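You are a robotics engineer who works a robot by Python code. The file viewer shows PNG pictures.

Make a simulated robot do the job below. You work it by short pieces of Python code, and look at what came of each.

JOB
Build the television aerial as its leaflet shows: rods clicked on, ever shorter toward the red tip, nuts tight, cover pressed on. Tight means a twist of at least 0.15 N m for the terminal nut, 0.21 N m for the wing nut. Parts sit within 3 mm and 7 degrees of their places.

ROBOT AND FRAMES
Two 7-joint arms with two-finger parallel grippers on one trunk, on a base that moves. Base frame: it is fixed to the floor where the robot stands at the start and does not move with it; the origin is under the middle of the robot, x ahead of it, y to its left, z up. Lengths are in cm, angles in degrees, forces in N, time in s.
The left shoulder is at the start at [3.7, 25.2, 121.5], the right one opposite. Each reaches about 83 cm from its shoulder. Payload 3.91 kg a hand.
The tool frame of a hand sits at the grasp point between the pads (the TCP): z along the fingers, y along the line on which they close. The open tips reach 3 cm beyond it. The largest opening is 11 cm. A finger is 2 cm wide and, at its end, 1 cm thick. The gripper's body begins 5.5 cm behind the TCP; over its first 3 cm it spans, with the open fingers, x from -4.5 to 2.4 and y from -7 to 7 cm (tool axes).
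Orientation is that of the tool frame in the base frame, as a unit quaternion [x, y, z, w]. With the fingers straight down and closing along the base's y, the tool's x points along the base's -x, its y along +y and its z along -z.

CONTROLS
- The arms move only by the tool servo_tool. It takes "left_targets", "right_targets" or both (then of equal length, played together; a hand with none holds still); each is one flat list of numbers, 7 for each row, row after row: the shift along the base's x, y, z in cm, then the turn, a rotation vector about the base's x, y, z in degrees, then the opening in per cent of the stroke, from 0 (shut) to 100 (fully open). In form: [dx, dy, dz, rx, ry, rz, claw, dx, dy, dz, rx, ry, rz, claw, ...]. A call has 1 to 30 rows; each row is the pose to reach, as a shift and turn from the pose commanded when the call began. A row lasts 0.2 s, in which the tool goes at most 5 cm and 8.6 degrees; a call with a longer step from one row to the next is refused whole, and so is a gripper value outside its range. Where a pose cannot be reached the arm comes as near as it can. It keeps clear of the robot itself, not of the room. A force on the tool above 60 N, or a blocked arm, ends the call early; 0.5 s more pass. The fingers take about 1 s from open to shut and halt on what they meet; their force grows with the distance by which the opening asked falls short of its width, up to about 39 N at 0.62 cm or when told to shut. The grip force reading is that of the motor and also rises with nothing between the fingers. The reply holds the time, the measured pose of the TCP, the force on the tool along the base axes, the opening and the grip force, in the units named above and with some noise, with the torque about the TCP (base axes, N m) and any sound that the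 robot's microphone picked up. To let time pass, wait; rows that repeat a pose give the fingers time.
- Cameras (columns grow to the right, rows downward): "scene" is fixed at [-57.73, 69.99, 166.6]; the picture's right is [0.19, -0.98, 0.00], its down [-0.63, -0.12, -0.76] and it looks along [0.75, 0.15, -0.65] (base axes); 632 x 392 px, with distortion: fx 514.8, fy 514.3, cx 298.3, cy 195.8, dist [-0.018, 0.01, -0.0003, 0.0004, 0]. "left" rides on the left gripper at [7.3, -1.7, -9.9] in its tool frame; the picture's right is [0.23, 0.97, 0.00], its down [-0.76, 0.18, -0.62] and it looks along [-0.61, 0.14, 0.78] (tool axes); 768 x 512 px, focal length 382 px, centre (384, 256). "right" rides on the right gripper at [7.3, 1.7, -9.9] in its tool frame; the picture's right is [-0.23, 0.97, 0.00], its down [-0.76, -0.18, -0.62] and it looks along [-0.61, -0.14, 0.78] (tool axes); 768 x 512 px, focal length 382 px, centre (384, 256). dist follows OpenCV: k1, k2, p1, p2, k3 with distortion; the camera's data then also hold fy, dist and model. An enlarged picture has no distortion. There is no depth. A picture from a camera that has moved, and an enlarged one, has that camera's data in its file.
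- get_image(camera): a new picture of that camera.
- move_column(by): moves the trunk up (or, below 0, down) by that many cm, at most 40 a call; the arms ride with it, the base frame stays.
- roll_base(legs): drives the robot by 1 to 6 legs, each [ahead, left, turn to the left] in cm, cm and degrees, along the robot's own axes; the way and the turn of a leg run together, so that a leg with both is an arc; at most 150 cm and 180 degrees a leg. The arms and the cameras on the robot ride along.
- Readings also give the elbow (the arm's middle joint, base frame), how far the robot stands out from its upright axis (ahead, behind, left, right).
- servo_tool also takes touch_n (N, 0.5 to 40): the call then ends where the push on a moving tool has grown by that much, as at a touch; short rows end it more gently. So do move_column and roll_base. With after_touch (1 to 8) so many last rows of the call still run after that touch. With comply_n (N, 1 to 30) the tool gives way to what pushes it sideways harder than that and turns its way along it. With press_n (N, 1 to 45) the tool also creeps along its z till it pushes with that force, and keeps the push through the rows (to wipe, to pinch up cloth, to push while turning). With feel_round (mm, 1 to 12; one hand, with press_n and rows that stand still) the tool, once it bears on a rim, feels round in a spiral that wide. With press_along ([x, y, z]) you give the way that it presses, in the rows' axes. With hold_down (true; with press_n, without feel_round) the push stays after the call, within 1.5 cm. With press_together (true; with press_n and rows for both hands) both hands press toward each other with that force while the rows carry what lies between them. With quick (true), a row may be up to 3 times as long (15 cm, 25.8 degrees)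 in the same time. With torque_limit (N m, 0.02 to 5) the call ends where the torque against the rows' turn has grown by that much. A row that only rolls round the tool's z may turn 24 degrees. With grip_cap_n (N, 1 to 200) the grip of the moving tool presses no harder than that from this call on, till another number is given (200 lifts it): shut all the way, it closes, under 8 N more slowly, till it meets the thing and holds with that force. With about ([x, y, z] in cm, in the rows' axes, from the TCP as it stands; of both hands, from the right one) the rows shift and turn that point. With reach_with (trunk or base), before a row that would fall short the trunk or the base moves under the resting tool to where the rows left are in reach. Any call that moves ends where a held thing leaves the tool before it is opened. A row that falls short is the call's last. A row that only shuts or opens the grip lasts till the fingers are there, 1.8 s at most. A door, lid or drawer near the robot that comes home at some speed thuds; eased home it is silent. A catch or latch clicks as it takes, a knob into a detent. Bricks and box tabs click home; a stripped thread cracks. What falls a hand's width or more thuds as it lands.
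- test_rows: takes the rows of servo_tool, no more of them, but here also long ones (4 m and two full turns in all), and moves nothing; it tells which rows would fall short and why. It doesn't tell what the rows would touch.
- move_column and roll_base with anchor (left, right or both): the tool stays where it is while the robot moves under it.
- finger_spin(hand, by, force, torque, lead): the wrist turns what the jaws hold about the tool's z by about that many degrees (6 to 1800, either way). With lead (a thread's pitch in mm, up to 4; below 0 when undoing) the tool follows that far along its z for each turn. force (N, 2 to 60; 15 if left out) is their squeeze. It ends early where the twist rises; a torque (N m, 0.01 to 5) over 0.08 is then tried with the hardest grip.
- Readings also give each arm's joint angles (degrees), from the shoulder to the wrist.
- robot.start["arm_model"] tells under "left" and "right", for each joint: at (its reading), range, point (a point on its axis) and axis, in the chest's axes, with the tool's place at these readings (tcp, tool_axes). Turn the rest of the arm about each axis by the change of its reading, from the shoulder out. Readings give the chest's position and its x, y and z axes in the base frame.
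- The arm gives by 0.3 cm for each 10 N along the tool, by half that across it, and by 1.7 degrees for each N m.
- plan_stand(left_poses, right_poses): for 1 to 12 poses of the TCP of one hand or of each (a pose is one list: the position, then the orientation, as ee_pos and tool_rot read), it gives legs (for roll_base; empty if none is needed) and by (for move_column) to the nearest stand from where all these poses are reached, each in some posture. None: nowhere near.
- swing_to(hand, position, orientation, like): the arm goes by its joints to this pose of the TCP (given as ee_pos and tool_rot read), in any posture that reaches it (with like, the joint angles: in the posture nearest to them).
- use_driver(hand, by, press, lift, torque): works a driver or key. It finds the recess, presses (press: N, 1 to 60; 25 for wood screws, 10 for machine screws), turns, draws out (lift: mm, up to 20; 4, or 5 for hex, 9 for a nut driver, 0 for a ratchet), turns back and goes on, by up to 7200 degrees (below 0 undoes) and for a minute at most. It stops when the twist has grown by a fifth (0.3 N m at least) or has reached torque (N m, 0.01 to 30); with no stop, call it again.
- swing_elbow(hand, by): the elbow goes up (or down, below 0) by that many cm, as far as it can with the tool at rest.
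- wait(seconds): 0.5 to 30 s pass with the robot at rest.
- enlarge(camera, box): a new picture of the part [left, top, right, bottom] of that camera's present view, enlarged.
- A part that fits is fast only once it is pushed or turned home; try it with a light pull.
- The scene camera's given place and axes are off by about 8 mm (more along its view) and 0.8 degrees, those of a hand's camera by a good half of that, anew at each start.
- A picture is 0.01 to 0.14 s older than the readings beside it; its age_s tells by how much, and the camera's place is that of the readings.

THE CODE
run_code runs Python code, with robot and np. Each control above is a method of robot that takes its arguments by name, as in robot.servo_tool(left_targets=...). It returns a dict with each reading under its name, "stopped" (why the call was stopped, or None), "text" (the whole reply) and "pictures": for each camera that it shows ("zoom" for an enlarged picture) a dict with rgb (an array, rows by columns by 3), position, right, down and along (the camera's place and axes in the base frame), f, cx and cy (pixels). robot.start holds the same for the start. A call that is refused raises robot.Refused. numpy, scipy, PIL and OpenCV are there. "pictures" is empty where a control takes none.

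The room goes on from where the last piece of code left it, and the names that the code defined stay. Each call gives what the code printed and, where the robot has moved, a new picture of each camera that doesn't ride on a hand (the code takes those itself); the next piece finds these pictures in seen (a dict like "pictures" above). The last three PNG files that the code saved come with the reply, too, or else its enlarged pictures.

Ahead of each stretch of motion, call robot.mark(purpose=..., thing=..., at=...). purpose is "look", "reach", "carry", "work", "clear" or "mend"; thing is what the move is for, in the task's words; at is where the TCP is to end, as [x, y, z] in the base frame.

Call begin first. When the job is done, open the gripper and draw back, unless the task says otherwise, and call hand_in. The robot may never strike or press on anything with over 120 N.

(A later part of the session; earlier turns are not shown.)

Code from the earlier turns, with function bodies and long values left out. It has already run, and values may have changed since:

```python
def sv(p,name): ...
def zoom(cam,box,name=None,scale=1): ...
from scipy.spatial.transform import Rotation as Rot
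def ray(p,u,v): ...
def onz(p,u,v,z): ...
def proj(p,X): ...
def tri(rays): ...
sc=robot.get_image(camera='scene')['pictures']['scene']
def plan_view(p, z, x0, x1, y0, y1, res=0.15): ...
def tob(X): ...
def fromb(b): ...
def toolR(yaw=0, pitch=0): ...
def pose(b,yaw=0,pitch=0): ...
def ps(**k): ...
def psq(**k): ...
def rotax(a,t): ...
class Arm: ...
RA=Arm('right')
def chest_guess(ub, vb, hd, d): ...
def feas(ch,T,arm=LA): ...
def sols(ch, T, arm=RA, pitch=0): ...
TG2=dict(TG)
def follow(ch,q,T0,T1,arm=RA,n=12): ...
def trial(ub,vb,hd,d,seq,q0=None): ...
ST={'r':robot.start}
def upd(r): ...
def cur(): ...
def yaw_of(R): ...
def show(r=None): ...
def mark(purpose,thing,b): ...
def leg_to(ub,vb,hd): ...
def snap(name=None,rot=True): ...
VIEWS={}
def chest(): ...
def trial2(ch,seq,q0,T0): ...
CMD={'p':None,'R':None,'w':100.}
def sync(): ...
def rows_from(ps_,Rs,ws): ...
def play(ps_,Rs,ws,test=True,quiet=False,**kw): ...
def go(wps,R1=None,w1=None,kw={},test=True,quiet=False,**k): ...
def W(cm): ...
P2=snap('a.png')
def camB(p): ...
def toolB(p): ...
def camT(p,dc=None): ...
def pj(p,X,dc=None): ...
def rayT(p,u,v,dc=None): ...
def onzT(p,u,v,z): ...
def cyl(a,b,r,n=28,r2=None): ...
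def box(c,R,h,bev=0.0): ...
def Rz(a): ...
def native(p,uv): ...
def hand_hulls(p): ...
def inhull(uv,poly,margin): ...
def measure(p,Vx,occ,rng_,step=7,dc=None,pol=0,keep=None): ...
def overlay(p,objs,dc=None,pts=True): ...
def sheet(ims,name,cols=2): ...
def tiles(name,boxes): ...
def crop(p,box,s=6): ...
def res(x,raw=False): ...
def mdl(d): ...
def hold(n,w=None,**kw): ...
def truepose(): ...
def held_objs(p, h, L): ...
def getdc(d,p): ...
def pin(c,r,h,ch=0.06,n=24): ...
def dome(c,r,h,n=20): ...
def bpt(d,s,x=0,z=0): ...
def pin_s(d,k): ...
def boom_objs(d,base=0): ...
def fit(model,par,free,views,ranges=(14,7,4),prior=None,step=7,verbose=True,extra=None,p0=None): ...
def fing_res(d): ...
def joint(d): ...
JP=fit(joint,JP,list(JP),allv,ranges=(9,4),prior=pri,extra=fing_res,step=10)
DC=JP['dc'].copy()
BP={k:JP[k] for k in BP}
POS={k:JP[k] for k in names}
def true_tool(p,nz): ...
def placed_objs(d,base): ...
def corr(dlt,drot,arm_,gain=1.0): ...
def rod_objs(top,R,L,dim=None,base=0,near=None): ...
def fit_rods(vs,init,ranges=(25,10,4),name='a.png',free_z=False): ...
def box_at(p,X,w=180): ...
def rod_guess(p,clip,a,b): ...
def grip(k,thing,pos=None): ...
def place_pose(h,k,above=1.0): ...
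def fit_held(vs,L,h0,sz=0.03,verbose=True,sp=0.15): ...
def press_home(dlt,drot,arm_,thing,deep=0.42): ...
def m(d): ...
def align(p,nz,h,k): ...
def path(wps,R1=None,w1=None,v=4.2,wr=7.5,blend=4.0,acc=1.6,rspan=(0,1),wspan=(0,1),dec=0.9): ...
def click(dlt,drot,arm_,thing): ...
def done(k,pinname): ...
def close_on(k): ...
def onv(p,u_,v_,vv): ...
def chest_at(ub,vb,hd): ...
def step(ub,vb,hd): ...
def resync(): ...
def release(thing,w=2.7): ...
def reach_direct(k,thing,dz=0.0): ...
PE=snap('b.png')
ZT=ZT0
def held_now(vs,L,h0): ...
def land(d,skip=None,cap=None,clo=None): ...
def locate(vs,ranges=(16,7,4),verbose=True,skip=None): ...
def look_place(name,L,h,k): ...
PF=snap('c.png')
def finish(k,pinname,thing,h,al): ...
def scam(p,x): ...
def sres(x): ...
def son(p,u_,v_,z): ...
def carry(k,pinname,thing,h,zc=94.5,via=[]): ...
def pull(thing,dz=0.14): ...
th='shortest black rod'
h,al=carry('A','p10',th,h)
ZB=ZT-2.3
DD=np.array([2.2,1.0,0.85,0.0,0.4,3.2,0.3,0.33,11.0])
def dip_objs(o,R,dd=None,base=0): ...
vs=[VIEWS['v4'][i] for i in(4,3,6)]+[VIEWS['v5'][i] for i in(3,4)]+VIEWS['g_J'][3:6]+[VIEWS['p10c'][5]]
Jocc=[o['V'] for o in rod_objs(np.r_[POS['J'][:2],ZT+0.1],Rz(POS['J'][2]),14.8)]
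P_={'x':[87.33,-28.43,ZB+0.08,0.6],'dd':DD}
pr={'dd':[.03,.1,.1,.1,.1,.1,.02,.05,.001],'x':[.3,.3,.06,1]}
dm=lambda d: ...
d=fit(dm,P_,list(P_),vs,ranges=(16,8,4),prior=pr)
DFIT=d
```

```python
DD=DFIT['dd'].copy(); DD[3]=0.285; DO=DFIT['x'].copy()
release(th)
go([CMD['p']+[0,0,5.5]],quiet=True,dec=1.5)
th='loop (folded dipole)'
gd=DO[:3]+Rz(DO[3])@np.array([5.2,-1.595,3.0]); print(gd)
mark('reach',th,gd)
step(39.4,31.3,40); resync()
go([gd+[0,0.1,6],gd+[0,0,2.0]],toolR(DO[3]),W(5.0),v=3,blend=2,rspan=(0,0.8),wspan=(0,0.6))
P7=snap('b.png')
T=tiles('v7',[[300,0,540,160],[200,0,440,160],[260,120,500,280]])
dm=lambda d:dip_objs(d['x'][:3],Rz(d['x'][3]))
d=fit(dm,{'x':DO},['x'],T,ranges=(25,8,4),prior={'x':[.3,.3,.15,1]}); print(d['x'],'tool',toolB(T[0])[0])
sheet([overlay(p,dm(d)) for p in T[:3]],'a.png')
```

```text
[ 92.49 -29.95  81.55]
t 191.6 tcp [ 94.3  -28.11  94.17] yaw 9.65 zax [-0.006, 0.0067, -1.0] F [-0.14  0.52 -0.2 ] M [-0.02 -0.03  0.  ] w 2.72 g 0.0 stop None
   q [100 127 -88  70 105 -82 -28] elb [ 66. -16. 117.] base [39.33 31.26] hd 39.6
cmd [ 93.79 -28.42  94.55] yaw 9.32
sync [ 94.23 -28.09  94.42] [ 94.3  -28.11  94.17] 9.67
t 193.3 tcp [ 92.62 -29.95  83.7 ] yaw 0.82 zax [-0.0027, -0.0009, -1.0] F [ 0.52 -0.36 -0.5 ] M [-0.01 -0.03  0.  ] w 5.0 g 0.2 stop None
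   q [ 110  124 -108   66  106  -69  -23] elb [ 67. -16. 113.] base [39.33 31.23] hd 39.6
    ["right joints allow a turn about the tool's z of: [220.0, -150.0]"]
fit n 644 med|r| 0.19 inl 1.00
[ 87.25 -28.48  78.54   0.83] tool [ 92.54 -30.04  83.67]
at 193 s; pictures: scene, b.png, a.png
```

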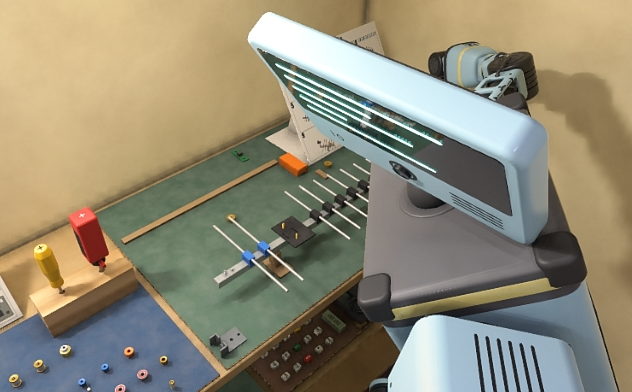

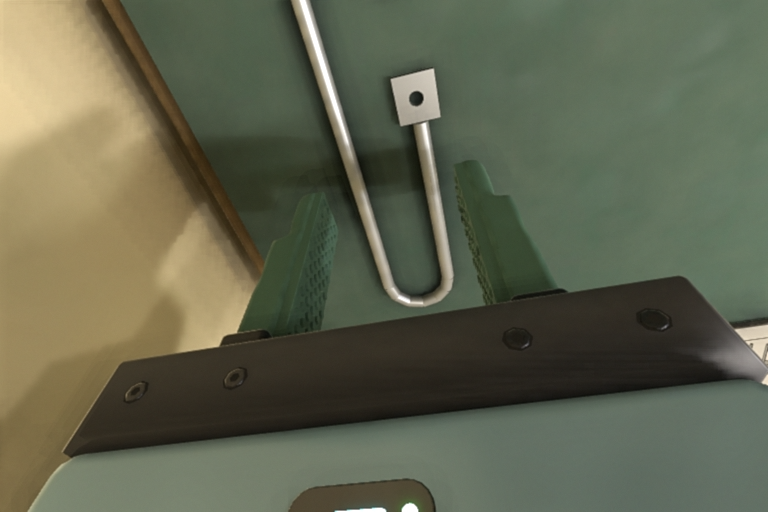

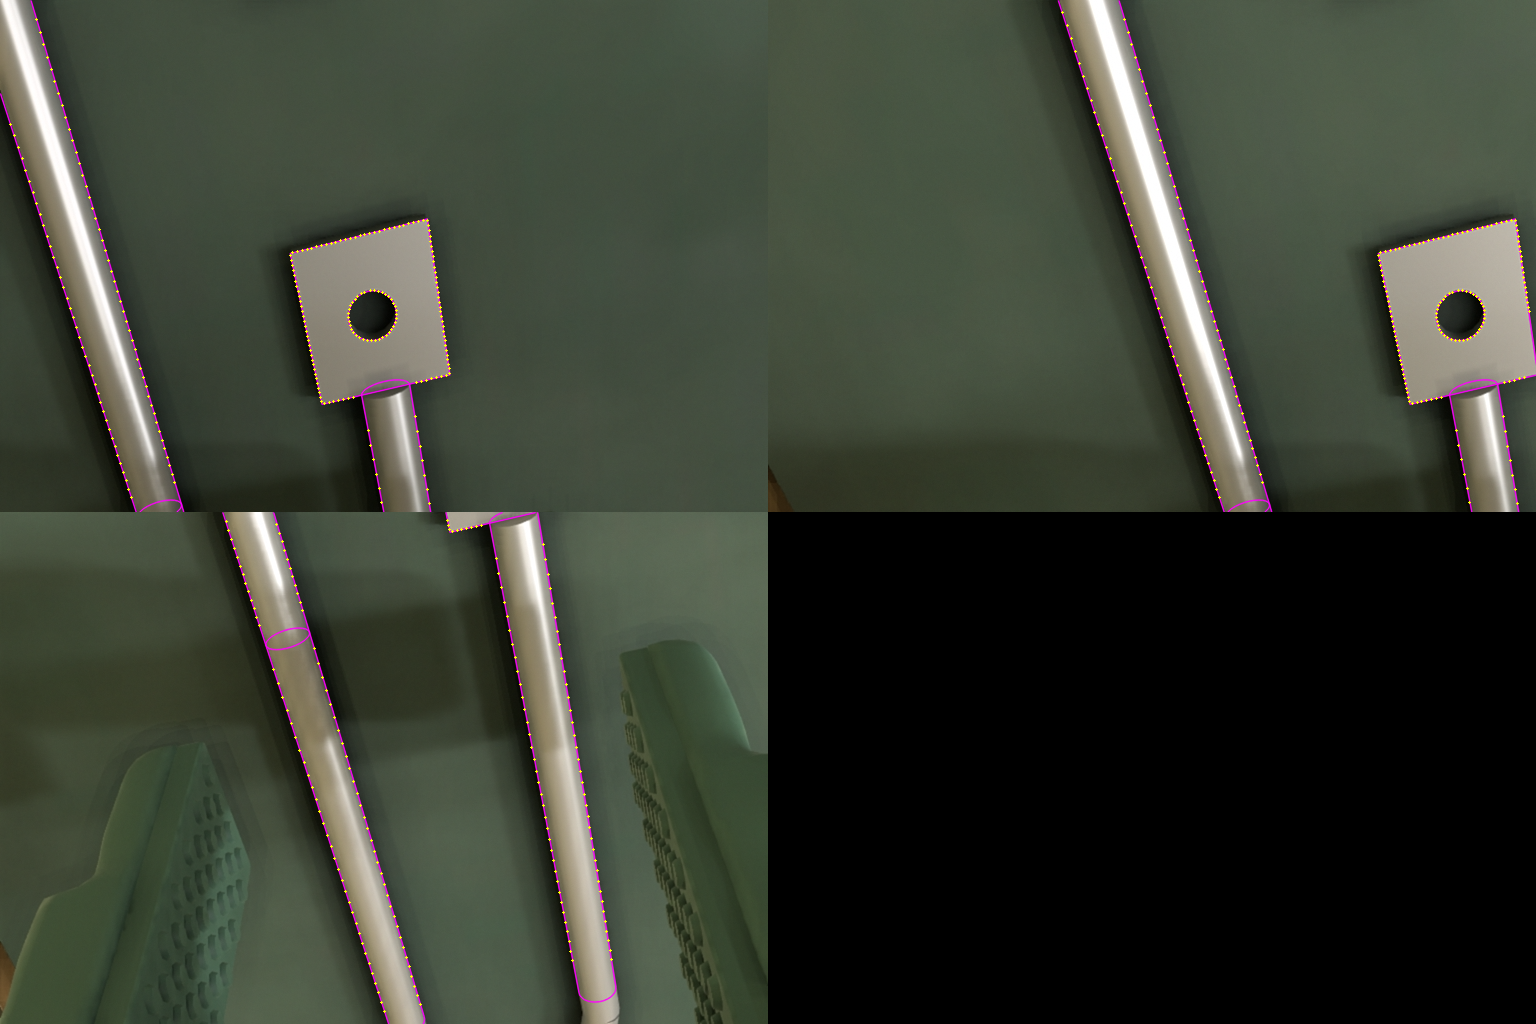

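```python
p0_=CMD['p']+[-0.05,0.02,0]
zs=[-0.5,-1.0,-1.45,-1.75,-1.95,-2.1,-2.22,-2.34,-2.46]
r=play([p0_+[0,0,z] for z in zs],[CMD['R']]*len(zs),[CMD['w']]*len(zs),test=False,touch_n=2.5)
print(truepose()[0])
if r['stopped']:
    r=hold(1,0)
    T=tiles('g_dip',[[330,30,540,170],[200,0,440,160],[260,150,500,310]])
    def dip_held(p,h):
        t,R=toolB(p); return t+R@h[:3],R@Rot.from_rotvec(h[3:6],degrees=True).as_matrix()@np.diag([-1,1,-1.])
    def fit_dip(T,h0,pr=[.3,.1,.2,1,2,1]):
        def m(d):
            ob=dip_objs(*dip_held(T[0],d['h']))
            for o in ob: o['held']=True
            return ob
        d=fit(m,{'h':h0},['h'],T,ranges=(25,8,4),prior={'h':pr}); return d['h'],m(d)
    hd,ob=fit_dip(T,np.array([5.2,1.595,3.0,0,0,0])); print(hd)
    sheet([overlay(p,ob) for p in (T[0],T[2])],'a.png')
```

```text
t 195.3 tcp [ 92.4  -30.03  81.54] yaw 0.82 zax [0.0018, -0.0009, -1.0] F [0.7 0.4 0.7] M [0. 0. 0.] w 5.01 g 0.2 stop stopped in row 8 (right hand): the force on the tool changed by as much as was asked; the commanded pose now lies on the row's line, as far along as the tool got
   q [ 112  124 -112   65  106  -67  -23] elb [ 67. -16. 112.] base [39.33 31.23] hd 39.6
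    ["right joints allow a turn about the tool's z of: [220.0, -150.0]", "stopped in row 8 (right hand): the force on the tool changed by as much as was asked; the commanded pose now lies on the row's line, as far along as the tool got"]
[ 92.43 -29.99  81.75]
t 196.2 tcp [ 92.39 -30.04  81.53] yaw 0.82 zax [0.0027, 0.0009, -1.0] F [-0.16  0.38 -0.3 ] M [-0.02 -0.03  0.02] w 3.68 g 38.8 stop None
   q [ 112  124 -112   65  106  -67  -23] elb [ 67. -16. 112.] base [39.33 31.23] hd 39.6
    ['right_mean force: [-0.04, 0.02, 0.1]', "right joints allow a turn about the tool's z of: [220.0, -150.0]"]
fit n 559 med|r| 0.19 inl 1.00
[5.14 1.6  3.12 0.43 0.03 0.18]
at 196 s; pictures: scene, a.png
```

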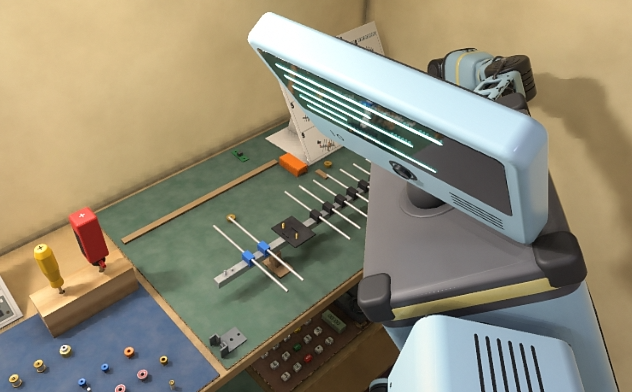

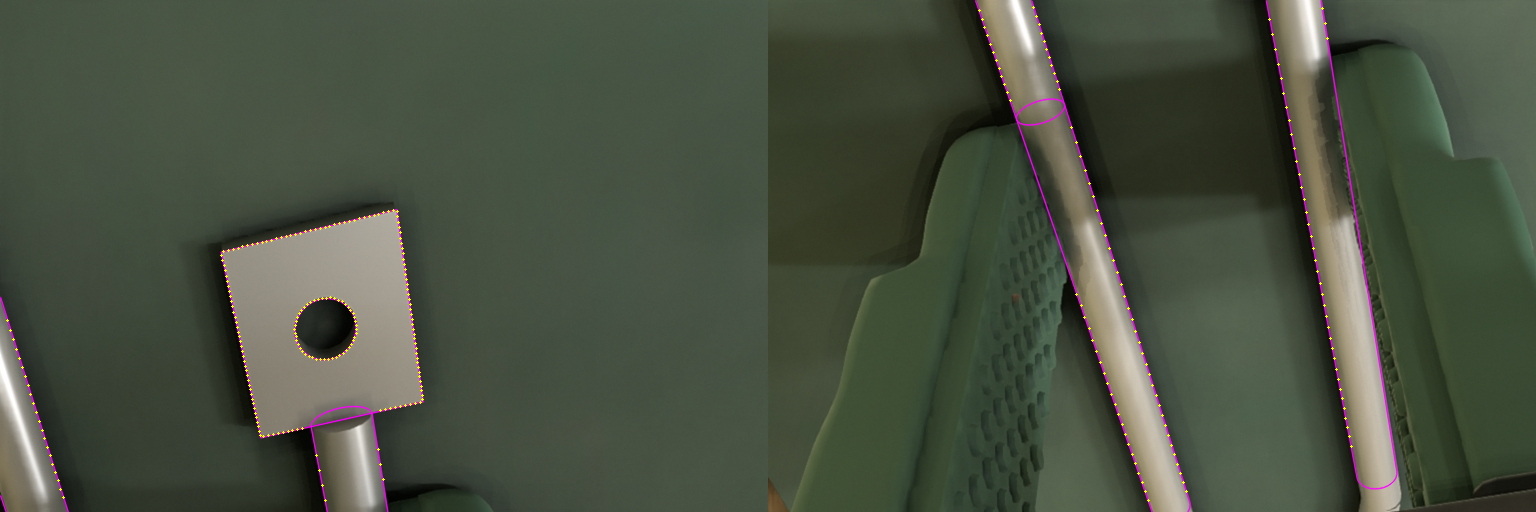

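```python
PLT=BP['pl'][3]; TS=BP['ts'][0]
def dip_goal(h,above):
    R=toolR(BP['o'][3])@Rot.from_rotvec(h[3:6],degrees=True).as_matrix().T
    return bpt(BP,TS,0,PLT+above)-R@h[:3],R
mark('carry',th,dip_goal(hd,0)[0])
go([CMD['p']+[0,0,2.2]],v=1.0,acc=0.35,dec=0.6)
T=tiles('l_dip',[[330,30,540,170],[200,0,440,160],[260,150,500,310]])
hd2,ob=fit_dip(T,hd); print(hd2)
```

```text
t 197.3 tcp [ 92.55 -29.97  83.76] yaw 0.82 zax [0.0018, -0.0009, -1.0] F [ 0.32  0.24 -0.7 ] M [ 0.    0.03 -0.01] w 3.68 g 38.4 stop None
   q [ 109  125 -108   67  106  -69  -23] elb [ 67. -16. 113.] base [39.33 31.23] hd 39.6
    ["right joints allow a turn about the tool's z of: [220.0, -150.0]"]
fit n 559 med|r| 0.25 inl 0.99
[5.14 1.6  3.13 0.6  0.07 0.19]
at 197 s; pictures: scene, 589_zoom.png, 590_zoom.png, 591_zoom.png
```

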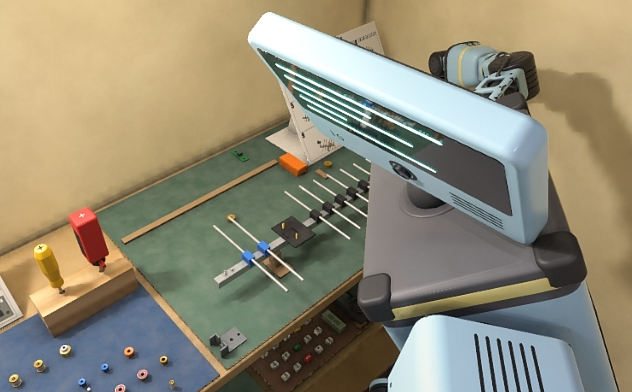

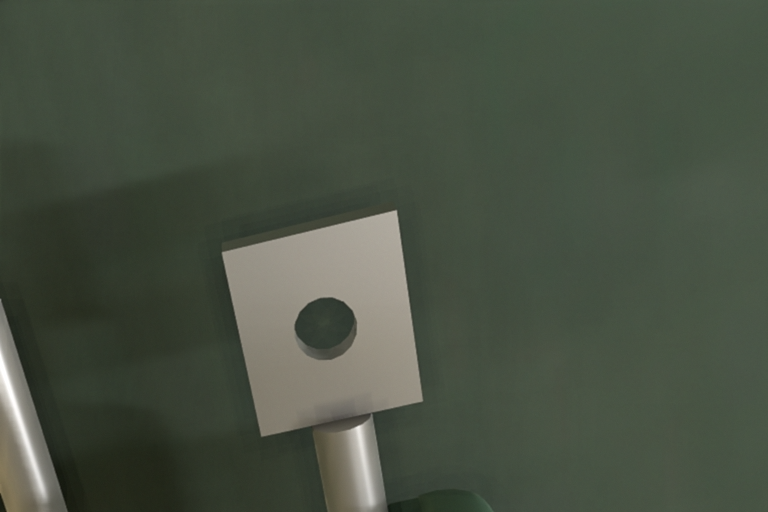

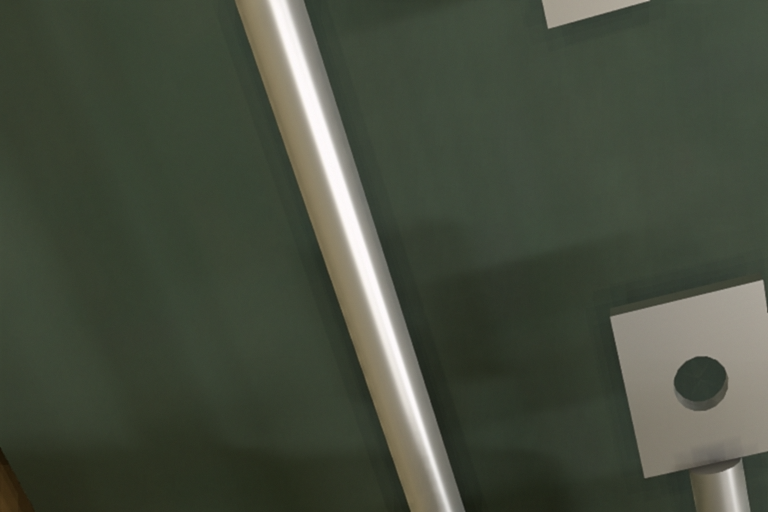

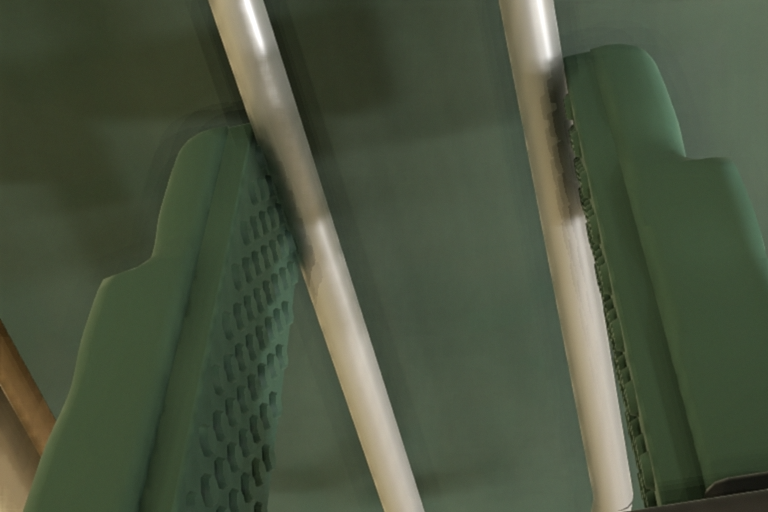

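```python
hd=hd2.copy(); hd[3]-=0.45
g,Rg=dip_goal(hd,2.1); p0_=CMD['p'].copy()
go([[p0_[0],p0_[1],93],[g[0],g[1],93.5],g],Rg,v=3.3,acc=0.7,dec=0.7,blend=5)
def look_dip(name,hd):
    T=tiles(name,[[330,30,540,170],[200,0,440,160],[260,150,500,310],[460,0,700,160],[60,20,300,180],[560,0,768,140]])
    h0=hd.copy(); h0[3]+=0.45
    h,ob=fit_dip(T[:3],h0); h[3]-=0.45
    for p in T: p['occ']=[o['V'] for o in ob]
    nz=locate(T); t,R=true_tool(T[0],nz)
    o=t+R@h[:3]; Rd=R@Rot.from_rotvec(h[3:6],degrees=True).as_matrix()@np.diag([-1,1,-1.])
    errs=[bpt(BP,TS,s*2.2,PLT)-(o+Rd@np.array([s*2.2,0,0])) for s in(-1,1)]
    drot=Rot.from_matrix(Rz(BP['o'][3])@Rd.T).as_rotvec(degrees=True)
    print('held',h,'nz',nz,'\n near',errs[0],'far',errs[1],'rot',drot)
    sheet([overlay(p,land(BP),DC+nz) for p in (T[0],T[1],T[3],T[4])],'a.png')
    return h,(np.mean(errs,0),drot,o-t)
hd,al=look_dip('dipa',hd); snap('b.png')
```

```text
t 203.0 tcp [88.85 33.28 90.86] yaw 0.82 zax [0.0018, -0.0009, -1.0] F [-0.72  0.46  0.5 ] M [-0.01 -0.02  0.03] w 3.68 g 39.1 stop None
   q [  90   67  -59  130   84 -100   98] elb [ 91.   3. 105.] base [39.33 31.23] hd 39.6
    ["right joints allow a turn about the tool's z of: [70.0, -270.0]"]
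fit n 504 med|r| 0.24 inl 0.97
fit n 658 med|r| 0.46 inl 0.84
held [5.14 1.6  3.13 0.11 0.17 0.22] nz [-0.    0.05  0.02  0.12  0.03 -0.01] 
 near [ 0.   -0.05 -2.17] far [ 0.   -0.05 -2.15] rot [ 0.07 -0.22  0.02]
at 203 s; pictures: scene, a.png, b.png
```

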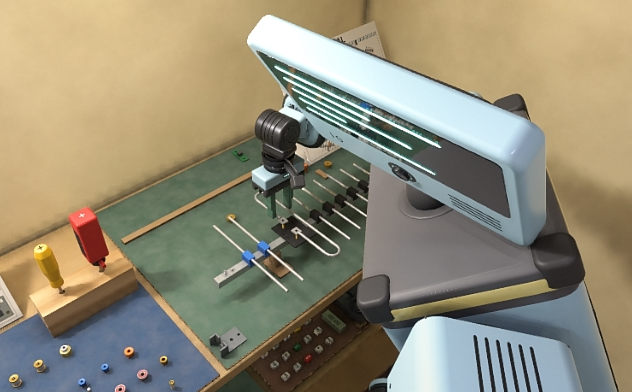

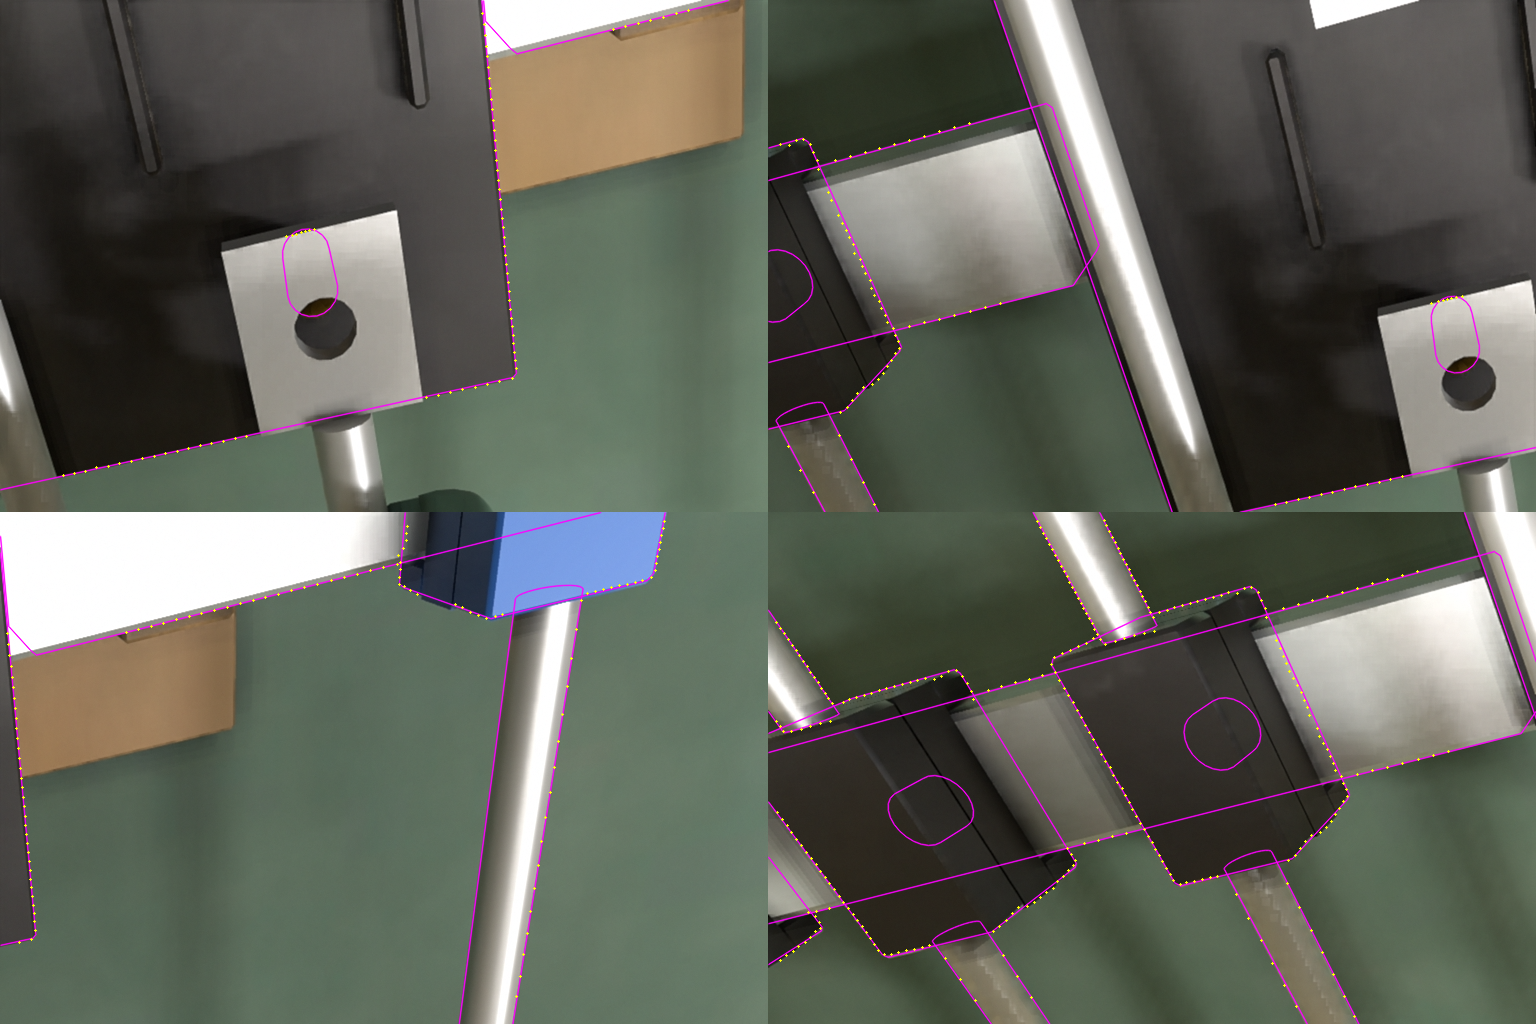

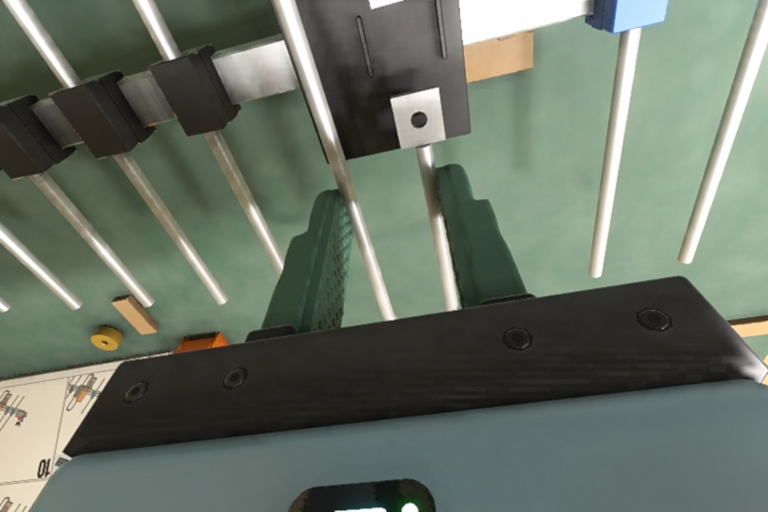

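```python
dlt,drot,arm_=al
seat=CMD['p']+dlt+[-0.02,0.01,0]
zs=[1.85,1.6,1.4,1.2,0.95,0.65,0.35,0.12,-0.03,-0.15,-0.27]
r=play([seat+[0,0,z] for z in zs],[CMD['R']]*len(zs),[0]*len(zs),test=False,touch_n=4)
hd,al2=look_dip('dipb',hd)
zoom('scene',[265,200,335,255],'b.png',1.5)
```

```text
t 205.6 tcp [88.79 33.13 88.92] yaw 0.82 zax [0.0027, 0.0009, -1.0] F [0.32 0.24 0.1 ] M [ 0.01  0.04 -0.01] w 3.68 g 39.3 stop stopped in row 10 (right hand): the force on the tool changed by as much as was asked; the commanded pose now lies on the row's line, as far along as the tool got
   q [ 88  67 -60 130  81 -98  98] elb [ 90.   3. 104.] base [39.33 31.23] hd 39.6
    ["right joints allow a turn about the tool's z of: [70.0, -270.0]", "stopped in row 10 (right hand): the force on the tool changed by as much as was asked; the commanded pose now lies on the row's line, as far along as the tool got"]
fit n 494 med|r| 0.27 inl 0.97
fit n 666 med|r| 0.49 inl 0.83
held [ 5.14  1.6   3.14  0.1  -0.08  0.17] nz [ 0.04 -0.01  0.04 -0.02  0.05 -0.03] 
 near [ 0.02  0.01 -0.09] far [ 0.02  0.01 -0.09] rot [ 0.05  0.02 -0.05]
at 206 s; pictures: scene, a.png, b.png
```

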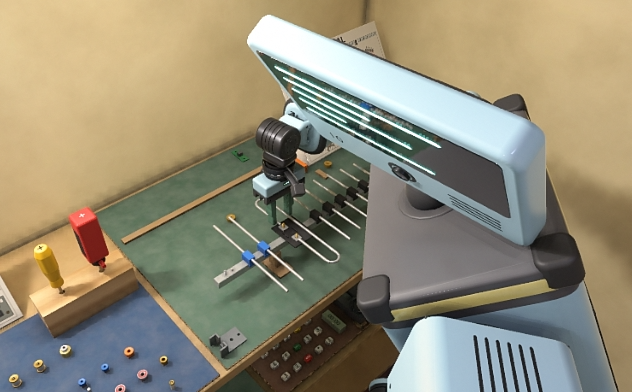

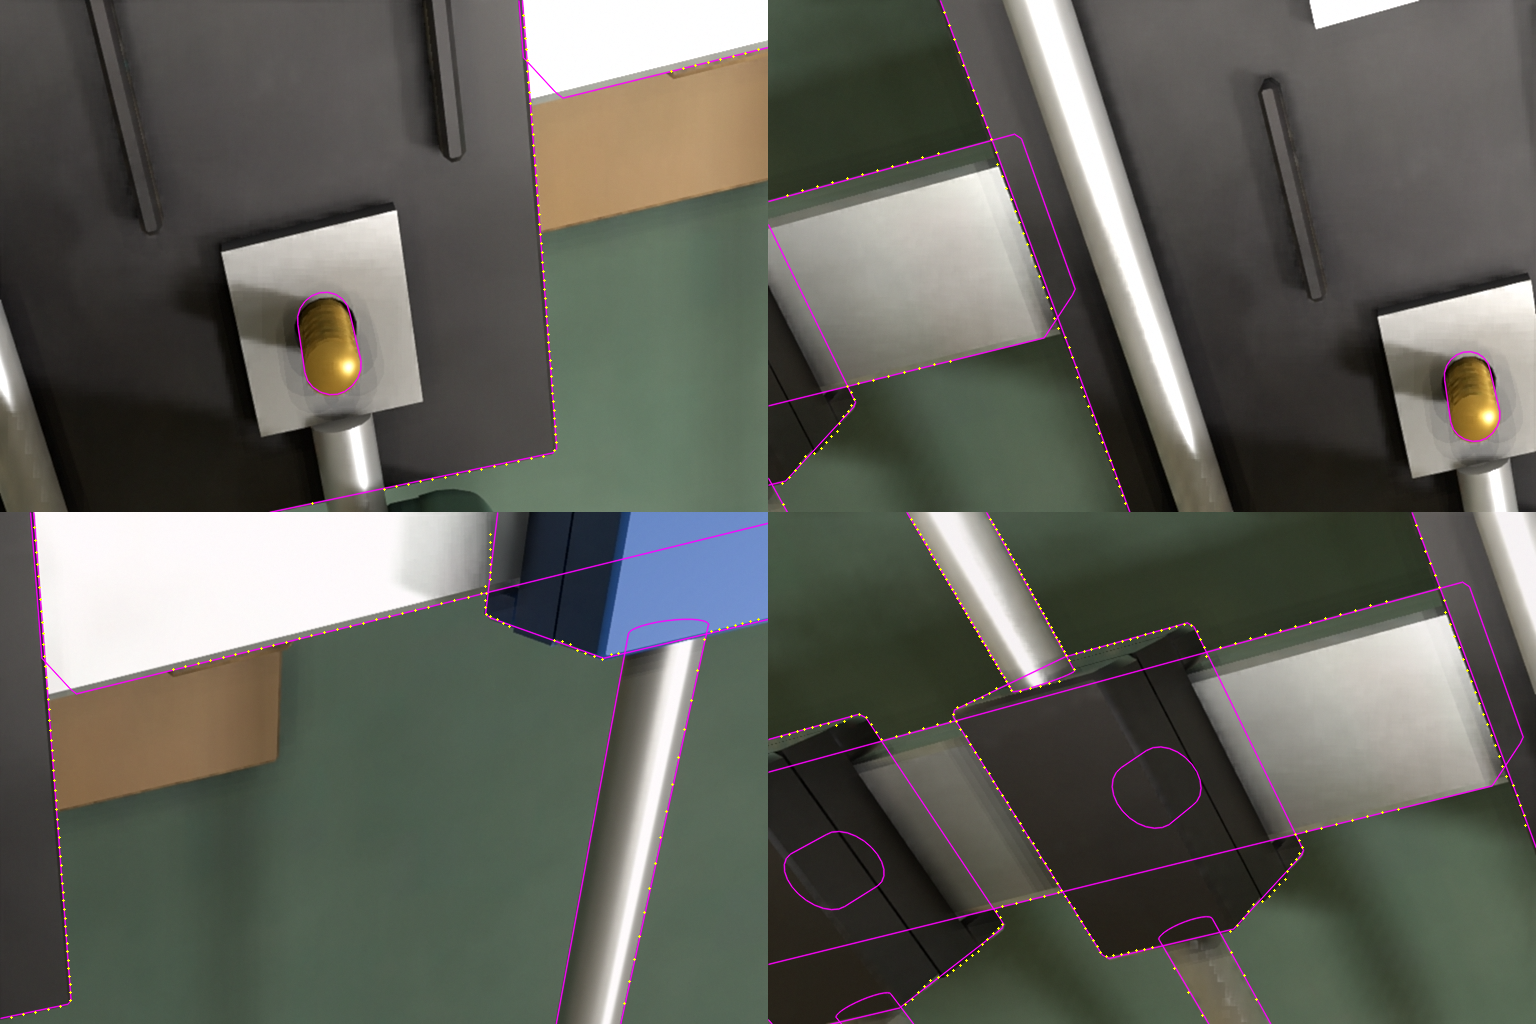

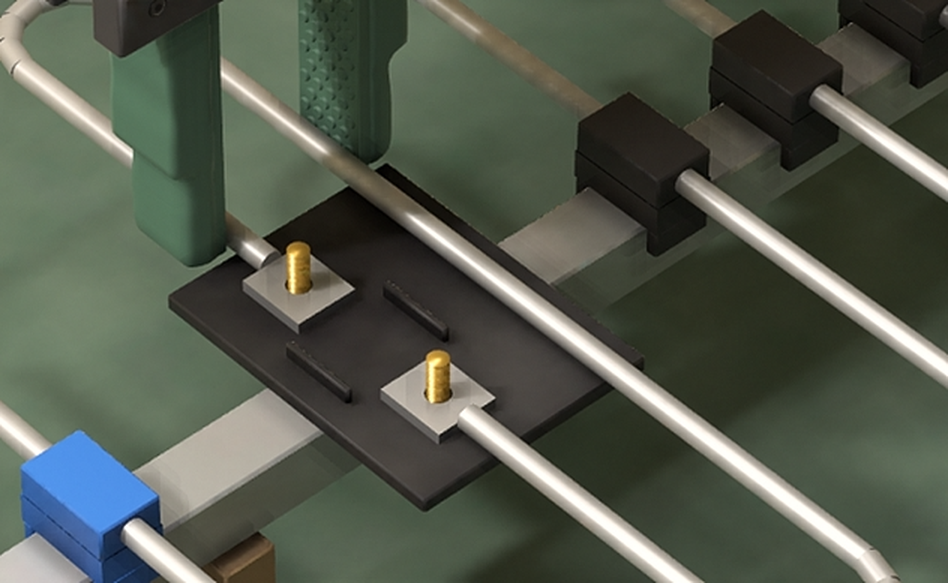

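```python
PD=np.array([3.1,1.0,0.2,2.2,0.29,0.65,0.65,0.8,0.0,0.0]) # half length, half width, thickness, hole x, hole r, chip hx, hy, height, chip offset x,y
def pcb_objs(o,R,pd=None,base=0):
    hl,hw,t,hx,hr,cx_,cy_,ch,ox,oy=PD if pd is None else pd
    P=lambda x,y,z: o+R@np.array([x,y,z])
    out=[dict(V=box(P(0,0,t/2),R,[hl,hw,t/2]),occ=[base+1],step=6),dict(V=box(P(ox,oy,t+ch/2),R,[cx_,cy_,ch/2],0.03),step=5)]
    for s in(-1,1): out.append(dict(V=cyl(P(s*hx,0,t-0.001),P(s*hx,0,t),hr),pol=1,step=4,occ=[base+1]))
    return out
print(onzT(PF,244,270,78.7),onzT(PF,267,330,78.7),onzT(PF,218,257,78.7),onzT(PF,262,255,78.7),onzT(PE,70,307,78.7),onzT(PE,112,357,78.7))
Tp=[VIEWS['g_F'][3],VIEWS['v2'][3],VIEWS['v0'][3]]
for p in Tp: p['occ']=[]
A=onzT(PF,244,270,78.7);B=onzT(PF,267,330,78.7); dd=B-A
P_={'x':[*(A+B)[:2]/2,78.5,np.degrees(np.arctan2(dd[1],dd[0]))],'pd':PD,'nz_g_F':np.zeros(6),'nz_v2':JP['nz_v2'],'nz_v0':JP['nz_v0']}
pm=lambda d:pcb_objs(d['x'][:3],Rz(d['x'][3]),d['pd'])
d=fit(pm,P_,['x','pd','nz_g_F'],Tp,ranges=(20,10,4),prior={'x':[.3,.3,.04,3],'pd':[.2,.2,.1,.02,.03,.2,.2,.2,.2,.1],'nz_g_F':[.07]*6}); print({k:np.round(v,3).tolist() for k,v in d.items()})
sheet([overlay(p,pm(d),getdc(d,p)) for p in Tp],'a.png'); PFIT=d
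print('back edge',onzT(PF,50,378,78.5),onzT(P2,420,303,78.5),onzT(P2,700,260,78.5))
```

```text
[120.49  19.99  78.7 ] [124.95  19.72  78.7 ] [119.56  19.04  78.7 ] [119.68  21.18  78.7 ] [120.63  19.93  78.7 ] [125.05  19.68  78.7 ]
fit n 333 med|r| 0.42 inl 0.80
{'x': [122.809, 19.819, 78.538, -3.15], 'pd': [3.15, 1.092, 0.11, 2.209, 0.289, 0.552, 0.686, 0.673, -0.022, 0.032], 'nz_g_F': [-0.012, 0.01, -0.0, -0.026, 0.029, -0.031], 'nz_v2': [0.007, 0.054, -0.007, -0.005, 0.043, -0.001], 'nz_v0': [0.006, -0.018, 0.033, -0.086, -0.007, -0.069]}
back edge [128.3    3.79  78.5 ] [127.11  31.35  78.5 ] [127.28  51.55  78.5 ]
at 206 s; pictures: a.png
```

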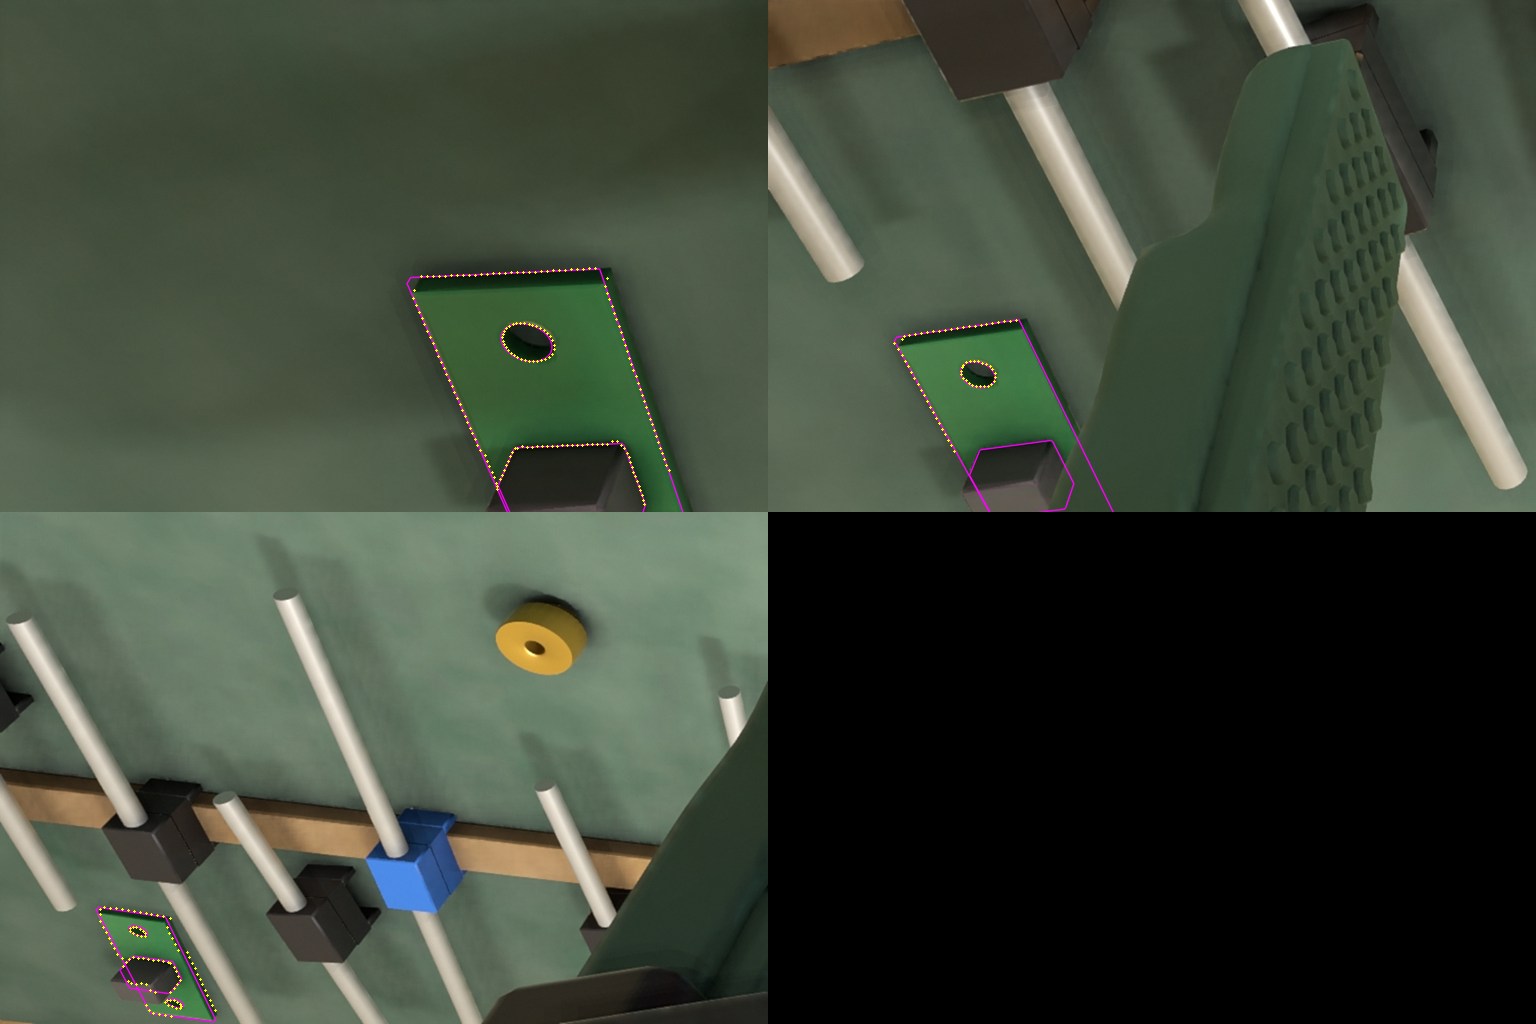

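```python
PO=PFIT['x'].copy(); PD=np.array([3.1,1.1,0.2,2.2,0.289,0.55,0.7,1.0,0,0])
release(th,4.8)
th='green board'; p0_=CMD['p'].copy()
mark('reach',th,[PO[0],PO[1],81.9])
go([p0_+[0,0,4.0],[PO[0]-2,PO[1]+0.7,91],[PO[0]-0.3,PO[1],85.5]],toolR(PO[3]),W(2.6),v=4.2,rspan=(0.2,0.8),wspan=(0.2,0.7))
P8=snap('b.png')
T=tiles('v8',[[290,90,500,230],[300,170,480,290]])
vs=T+Tp
P_={'x':PO,'pd':PD,'nz_g_F':PFIT['nz_g_F'],'nz_v2':JP['nz_v2'],'nz_v0':JP['nz_v0']}
d=fit(pm,P_,['x','pd','nz_g_F','nz_v2','nz_v0'],vs,ranges=(20,10,4),prior={'x':[.3,.3,.1,3],'pd':[.1,.1,.02,.01,.02,.1,.1,.2,.1,.05],'nz_g_F':[.07]*6,'nz_v2':[.07]*6,'nz_v0':[.07]*6}); print({k:np.round(v,3).tolist() for k,v in d.items()})
sheet([overlay(p,pm(d),getdc(d,p)) for p in vs[:2]+vs[2:3]+vs[-1:]],'a.png'); print(toolB(T[0])[0],CMD['p'])
```

```text
t 209.5 tcp [122.65  19.89  85.29] yaw -3.08 zax [-0.0027, -0.0008, -1.0] F [-0.18  0.24  0.9 ] M [-0.04 -0.   -0.03] w 2.58 g 0.1 stop None
   q [100  53 -58  39  71 -91  26] elb [ 93.  11. 105.] base [39.33 31.23] hd 39.6
    ["right joints allow a turn about the tool's z of: [150.0, -200.0]"]
fit n 763 med|r| 0.18 inl 0.95
{'x': [122.791, 20.12, 78.631, -3.119], 'pd': [3.019, 1.104, 0.256, 2.208, 0.292, 0.591, 0.792, 1.119, 0.0, -0.091], 'nz_g_F': [-0.049, 0.064, -0.013, -0.167, 0.154, -0.071], 'nz_v2': [-0.03, 0.124, -0.025, -0.128, 0.143, -0.011], 'nz_v0': [-0.06, 0.038, -0.037, -0.154, 0.013, -0.095]}
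[122.71  20.02  85.56] [122.51  19.82  85.5 ]
at 209 s; pictures: scene, b.png, a.png
```

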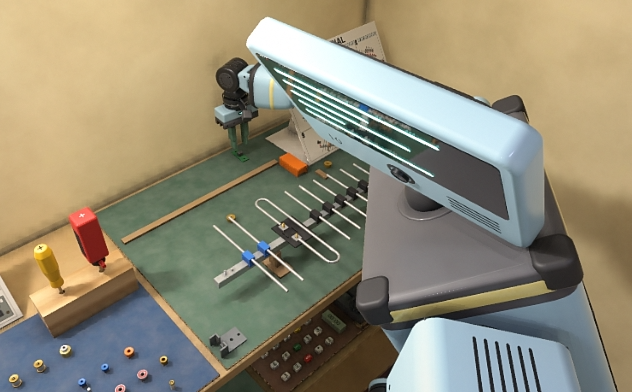

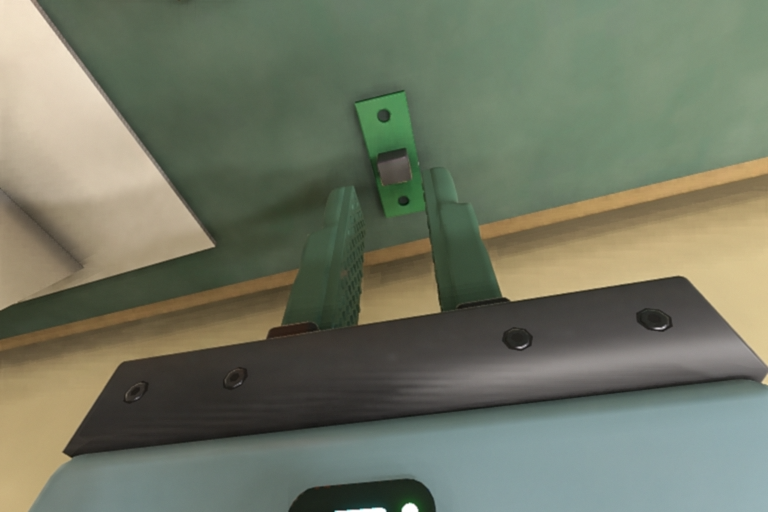

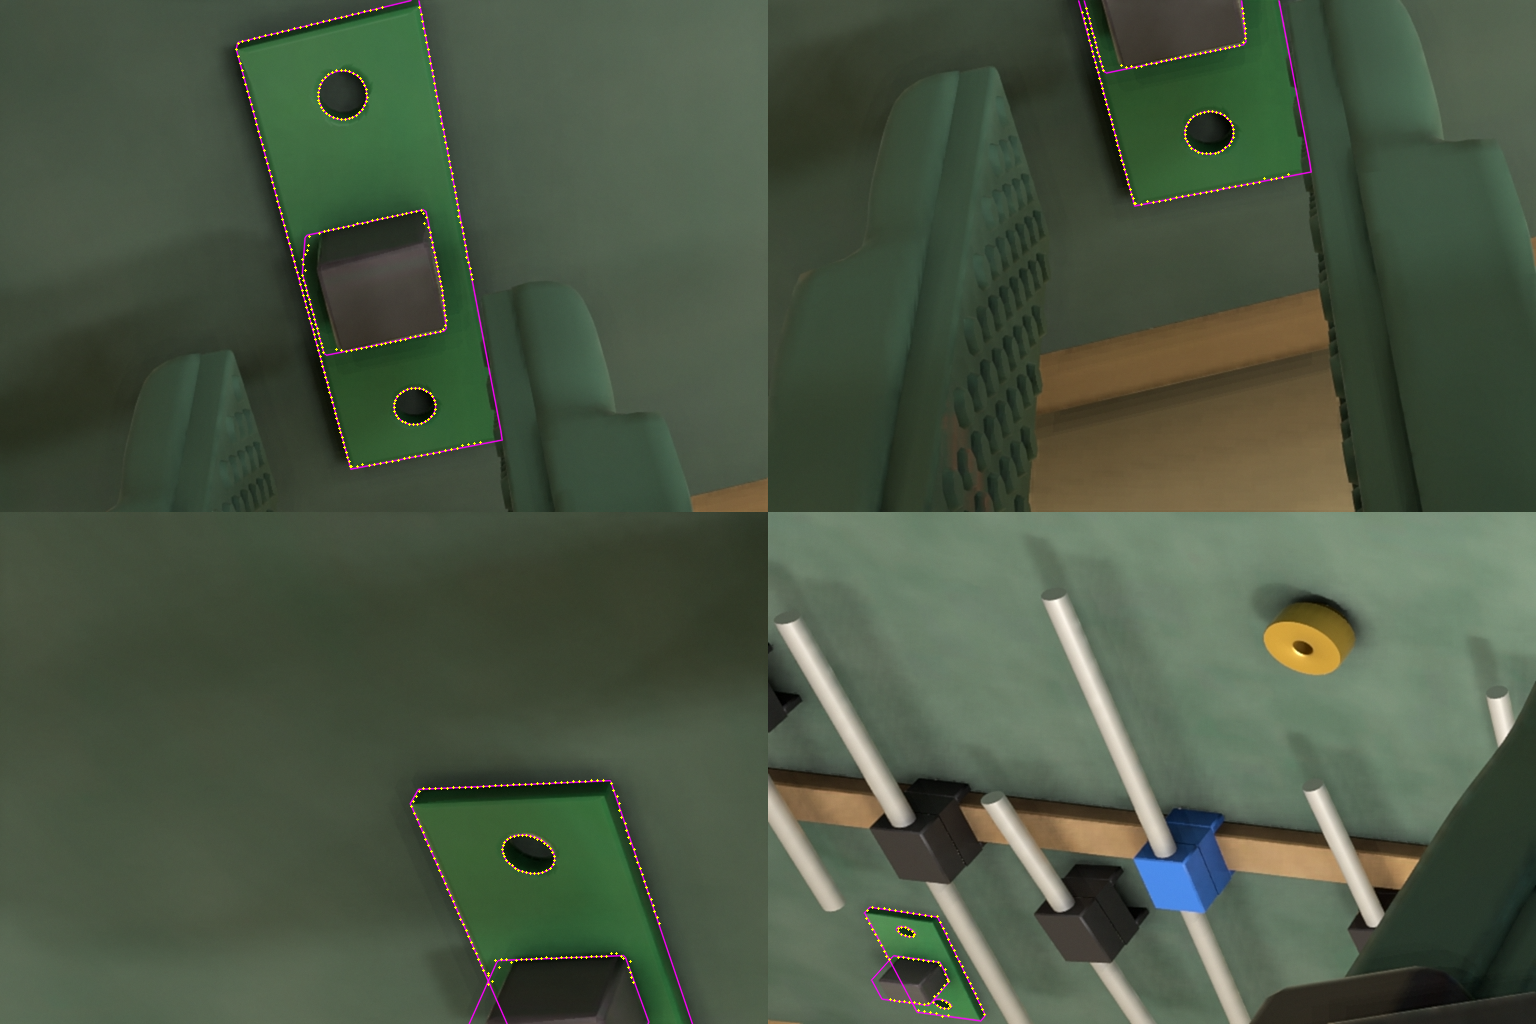

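```python
PD=np.array([3.01,1.1,0.25,2.2,0.291,0.59,0.7,1.11,0,0])
go([CMD['p']+[0.08,0.10,-3.36]],v=1.6,acc=0.8,dec=0.6,quiet=True)
r=hold(1,0); assert 1.1<r['right_width']<1.5
def fit_part(objs,T,h0,pr=[.3,.1,.2,.3,1,1],ranges=(22,8,4)):
    def m(d):
        ob=objs(*dip_held(T[0],d['h']))
        for o in ob: o['held']=True
        return ob
    d=fit(m,{'h':h0},['h'],T,ranges=ranges,prior={'h':pr}); return d['h'],m(d)
PB=[[280,70,490,210],[300,170,480,290]]
T=tiles('g_pcb',PB); hp,ob=fit_part(pcb_objs,T,np.array([0,0,3.57,0,0,0.]),[.3,.05,.1,.2,.5,1]); print(hp)
sheet([overlay(p,ob) for p in T],'b.png')
EY=0.295
def part_goal(h,s,z,x=0,yaw=0):
    R=toolR(BP['o'][3]+yaw)@Rot.from_rotvec([0,0,h[5]],degrees=True).as_matrix().T
    return bpt(BP,s,x,z)-R@h[:3],R
g,Rg=part_goal(hp,TS,PLT+2.1); p0_=CMD['p'].copy()
mark('carry',th,g-[0,0,1.8])
go([[p0_[0]-1,p0_[1]+0.5,93.5],[g[0],g[1],94.5],g],Rg,v=4.0,acc=1.1,dec=0.8,blend=5,rspan=(0.15,0.85))
def dip_land(base=0): return dip_objs(bpt(BP,TS,0,PLT),Rz(BP['o'][3]),None,base)
def look_part(name,objs,h,boxes,goal,pr=[.3,.05,.1,.2,1,1],extra_occ=[],yaw=0):
    T=tiles(name,boxes+[[420,60,660,220],[130,110,370,270],[0,110,240,290],[560,40,768,200]])
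    h,ob=fit_part(objs,T[:len(boxes)],h,pr)
    for p in T: p['occ']=[o['V'] for o in ob]+extra_occ
    nz=locate(T); t,R=true_tool(T[0],nz)
    o=t+R@h[:3]; Rd=R@Rot.from_rotvec(h[3:6],degrees=True).as_matrix()@np.diag([-1,1,-1.])
    drot=Rot.from_matrix(Rz(BP['o'][3]+yaw)@Rd.T).as_rotvec(degrees=True)
    print('held',h,'nz',nz,'\n to go',goal-o,'rot',drot)
    n=len(boxes); sheet([overlay(T[0],ob+[o_ for o_ in land(BP) if o_.get('name') in('t1','t-1','loc','stud')],DC)]+[overlay(p,land(BP),DC+nz) for p in (T[1],T[n],T[n+1])],'a.png')
    return h,(goal-o,drot,o-t)
DOCC=[o['V'] for o in dip_land()]
hp,al=look_part('pcba',pcb_objs,hp,PB,bpt(BP,TS,0,PLT+EY),extra_occ=DOCC)
```

```text
t 211.3 tcp [122.63  20.    82.09] yaw -3.13 zax [-0.0027, -0.0008, -1.0] F [ 0.3  0.1 -0.6] M [-0.01 -0.02  0.  ] w 1.26 g 38.9 stop None
   q [ 97  52 -58  36  70 -88  24] elb [ 93.  12. 103.] base [39.33 31.23] hd 39.6
    ['right_mean force: [0.01, -0.09, 0.29]', "right joints allow a turn about the tool's z of: [150.0, -190.0]"]
fit n 230 med|r| 0.19 inl 0.90
[-0.1  -0.01  3.5  -0.   -0.3   0.12]
t 215.2 tcp [83.62 34.73 91.12] yaw 0.87 zax [-0.0044, -0.0045, -1.0] F [-0.6 -0.2 -0.3] M [ 0.02  0.   -0.01] w 1.27 g 38.5 stop None
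   q [  90   61  -59  137   85 -104  110] elb [ 91.   6. 103.] base [39.33 31.23] hd 39.6
    ["right joints allow a turn about the tool's z of: [60.0, -280.0]"]
fit n 233 med|r| 0.37 inl 0.86
fit n 1429 med|r| 0.39 inl 0.86
held [-0.08 -0.01  3.46 -0.04  0.32  0.27] nz [ 0.06 -0.01 -0.05 -0.02 -0.06 -0.03] 
 to go [ 0.09 -0.02 -1.82] rot [ 0.09 -0.59 -0.03]
at 215 s; pictures: scene, b.png, a.png
```

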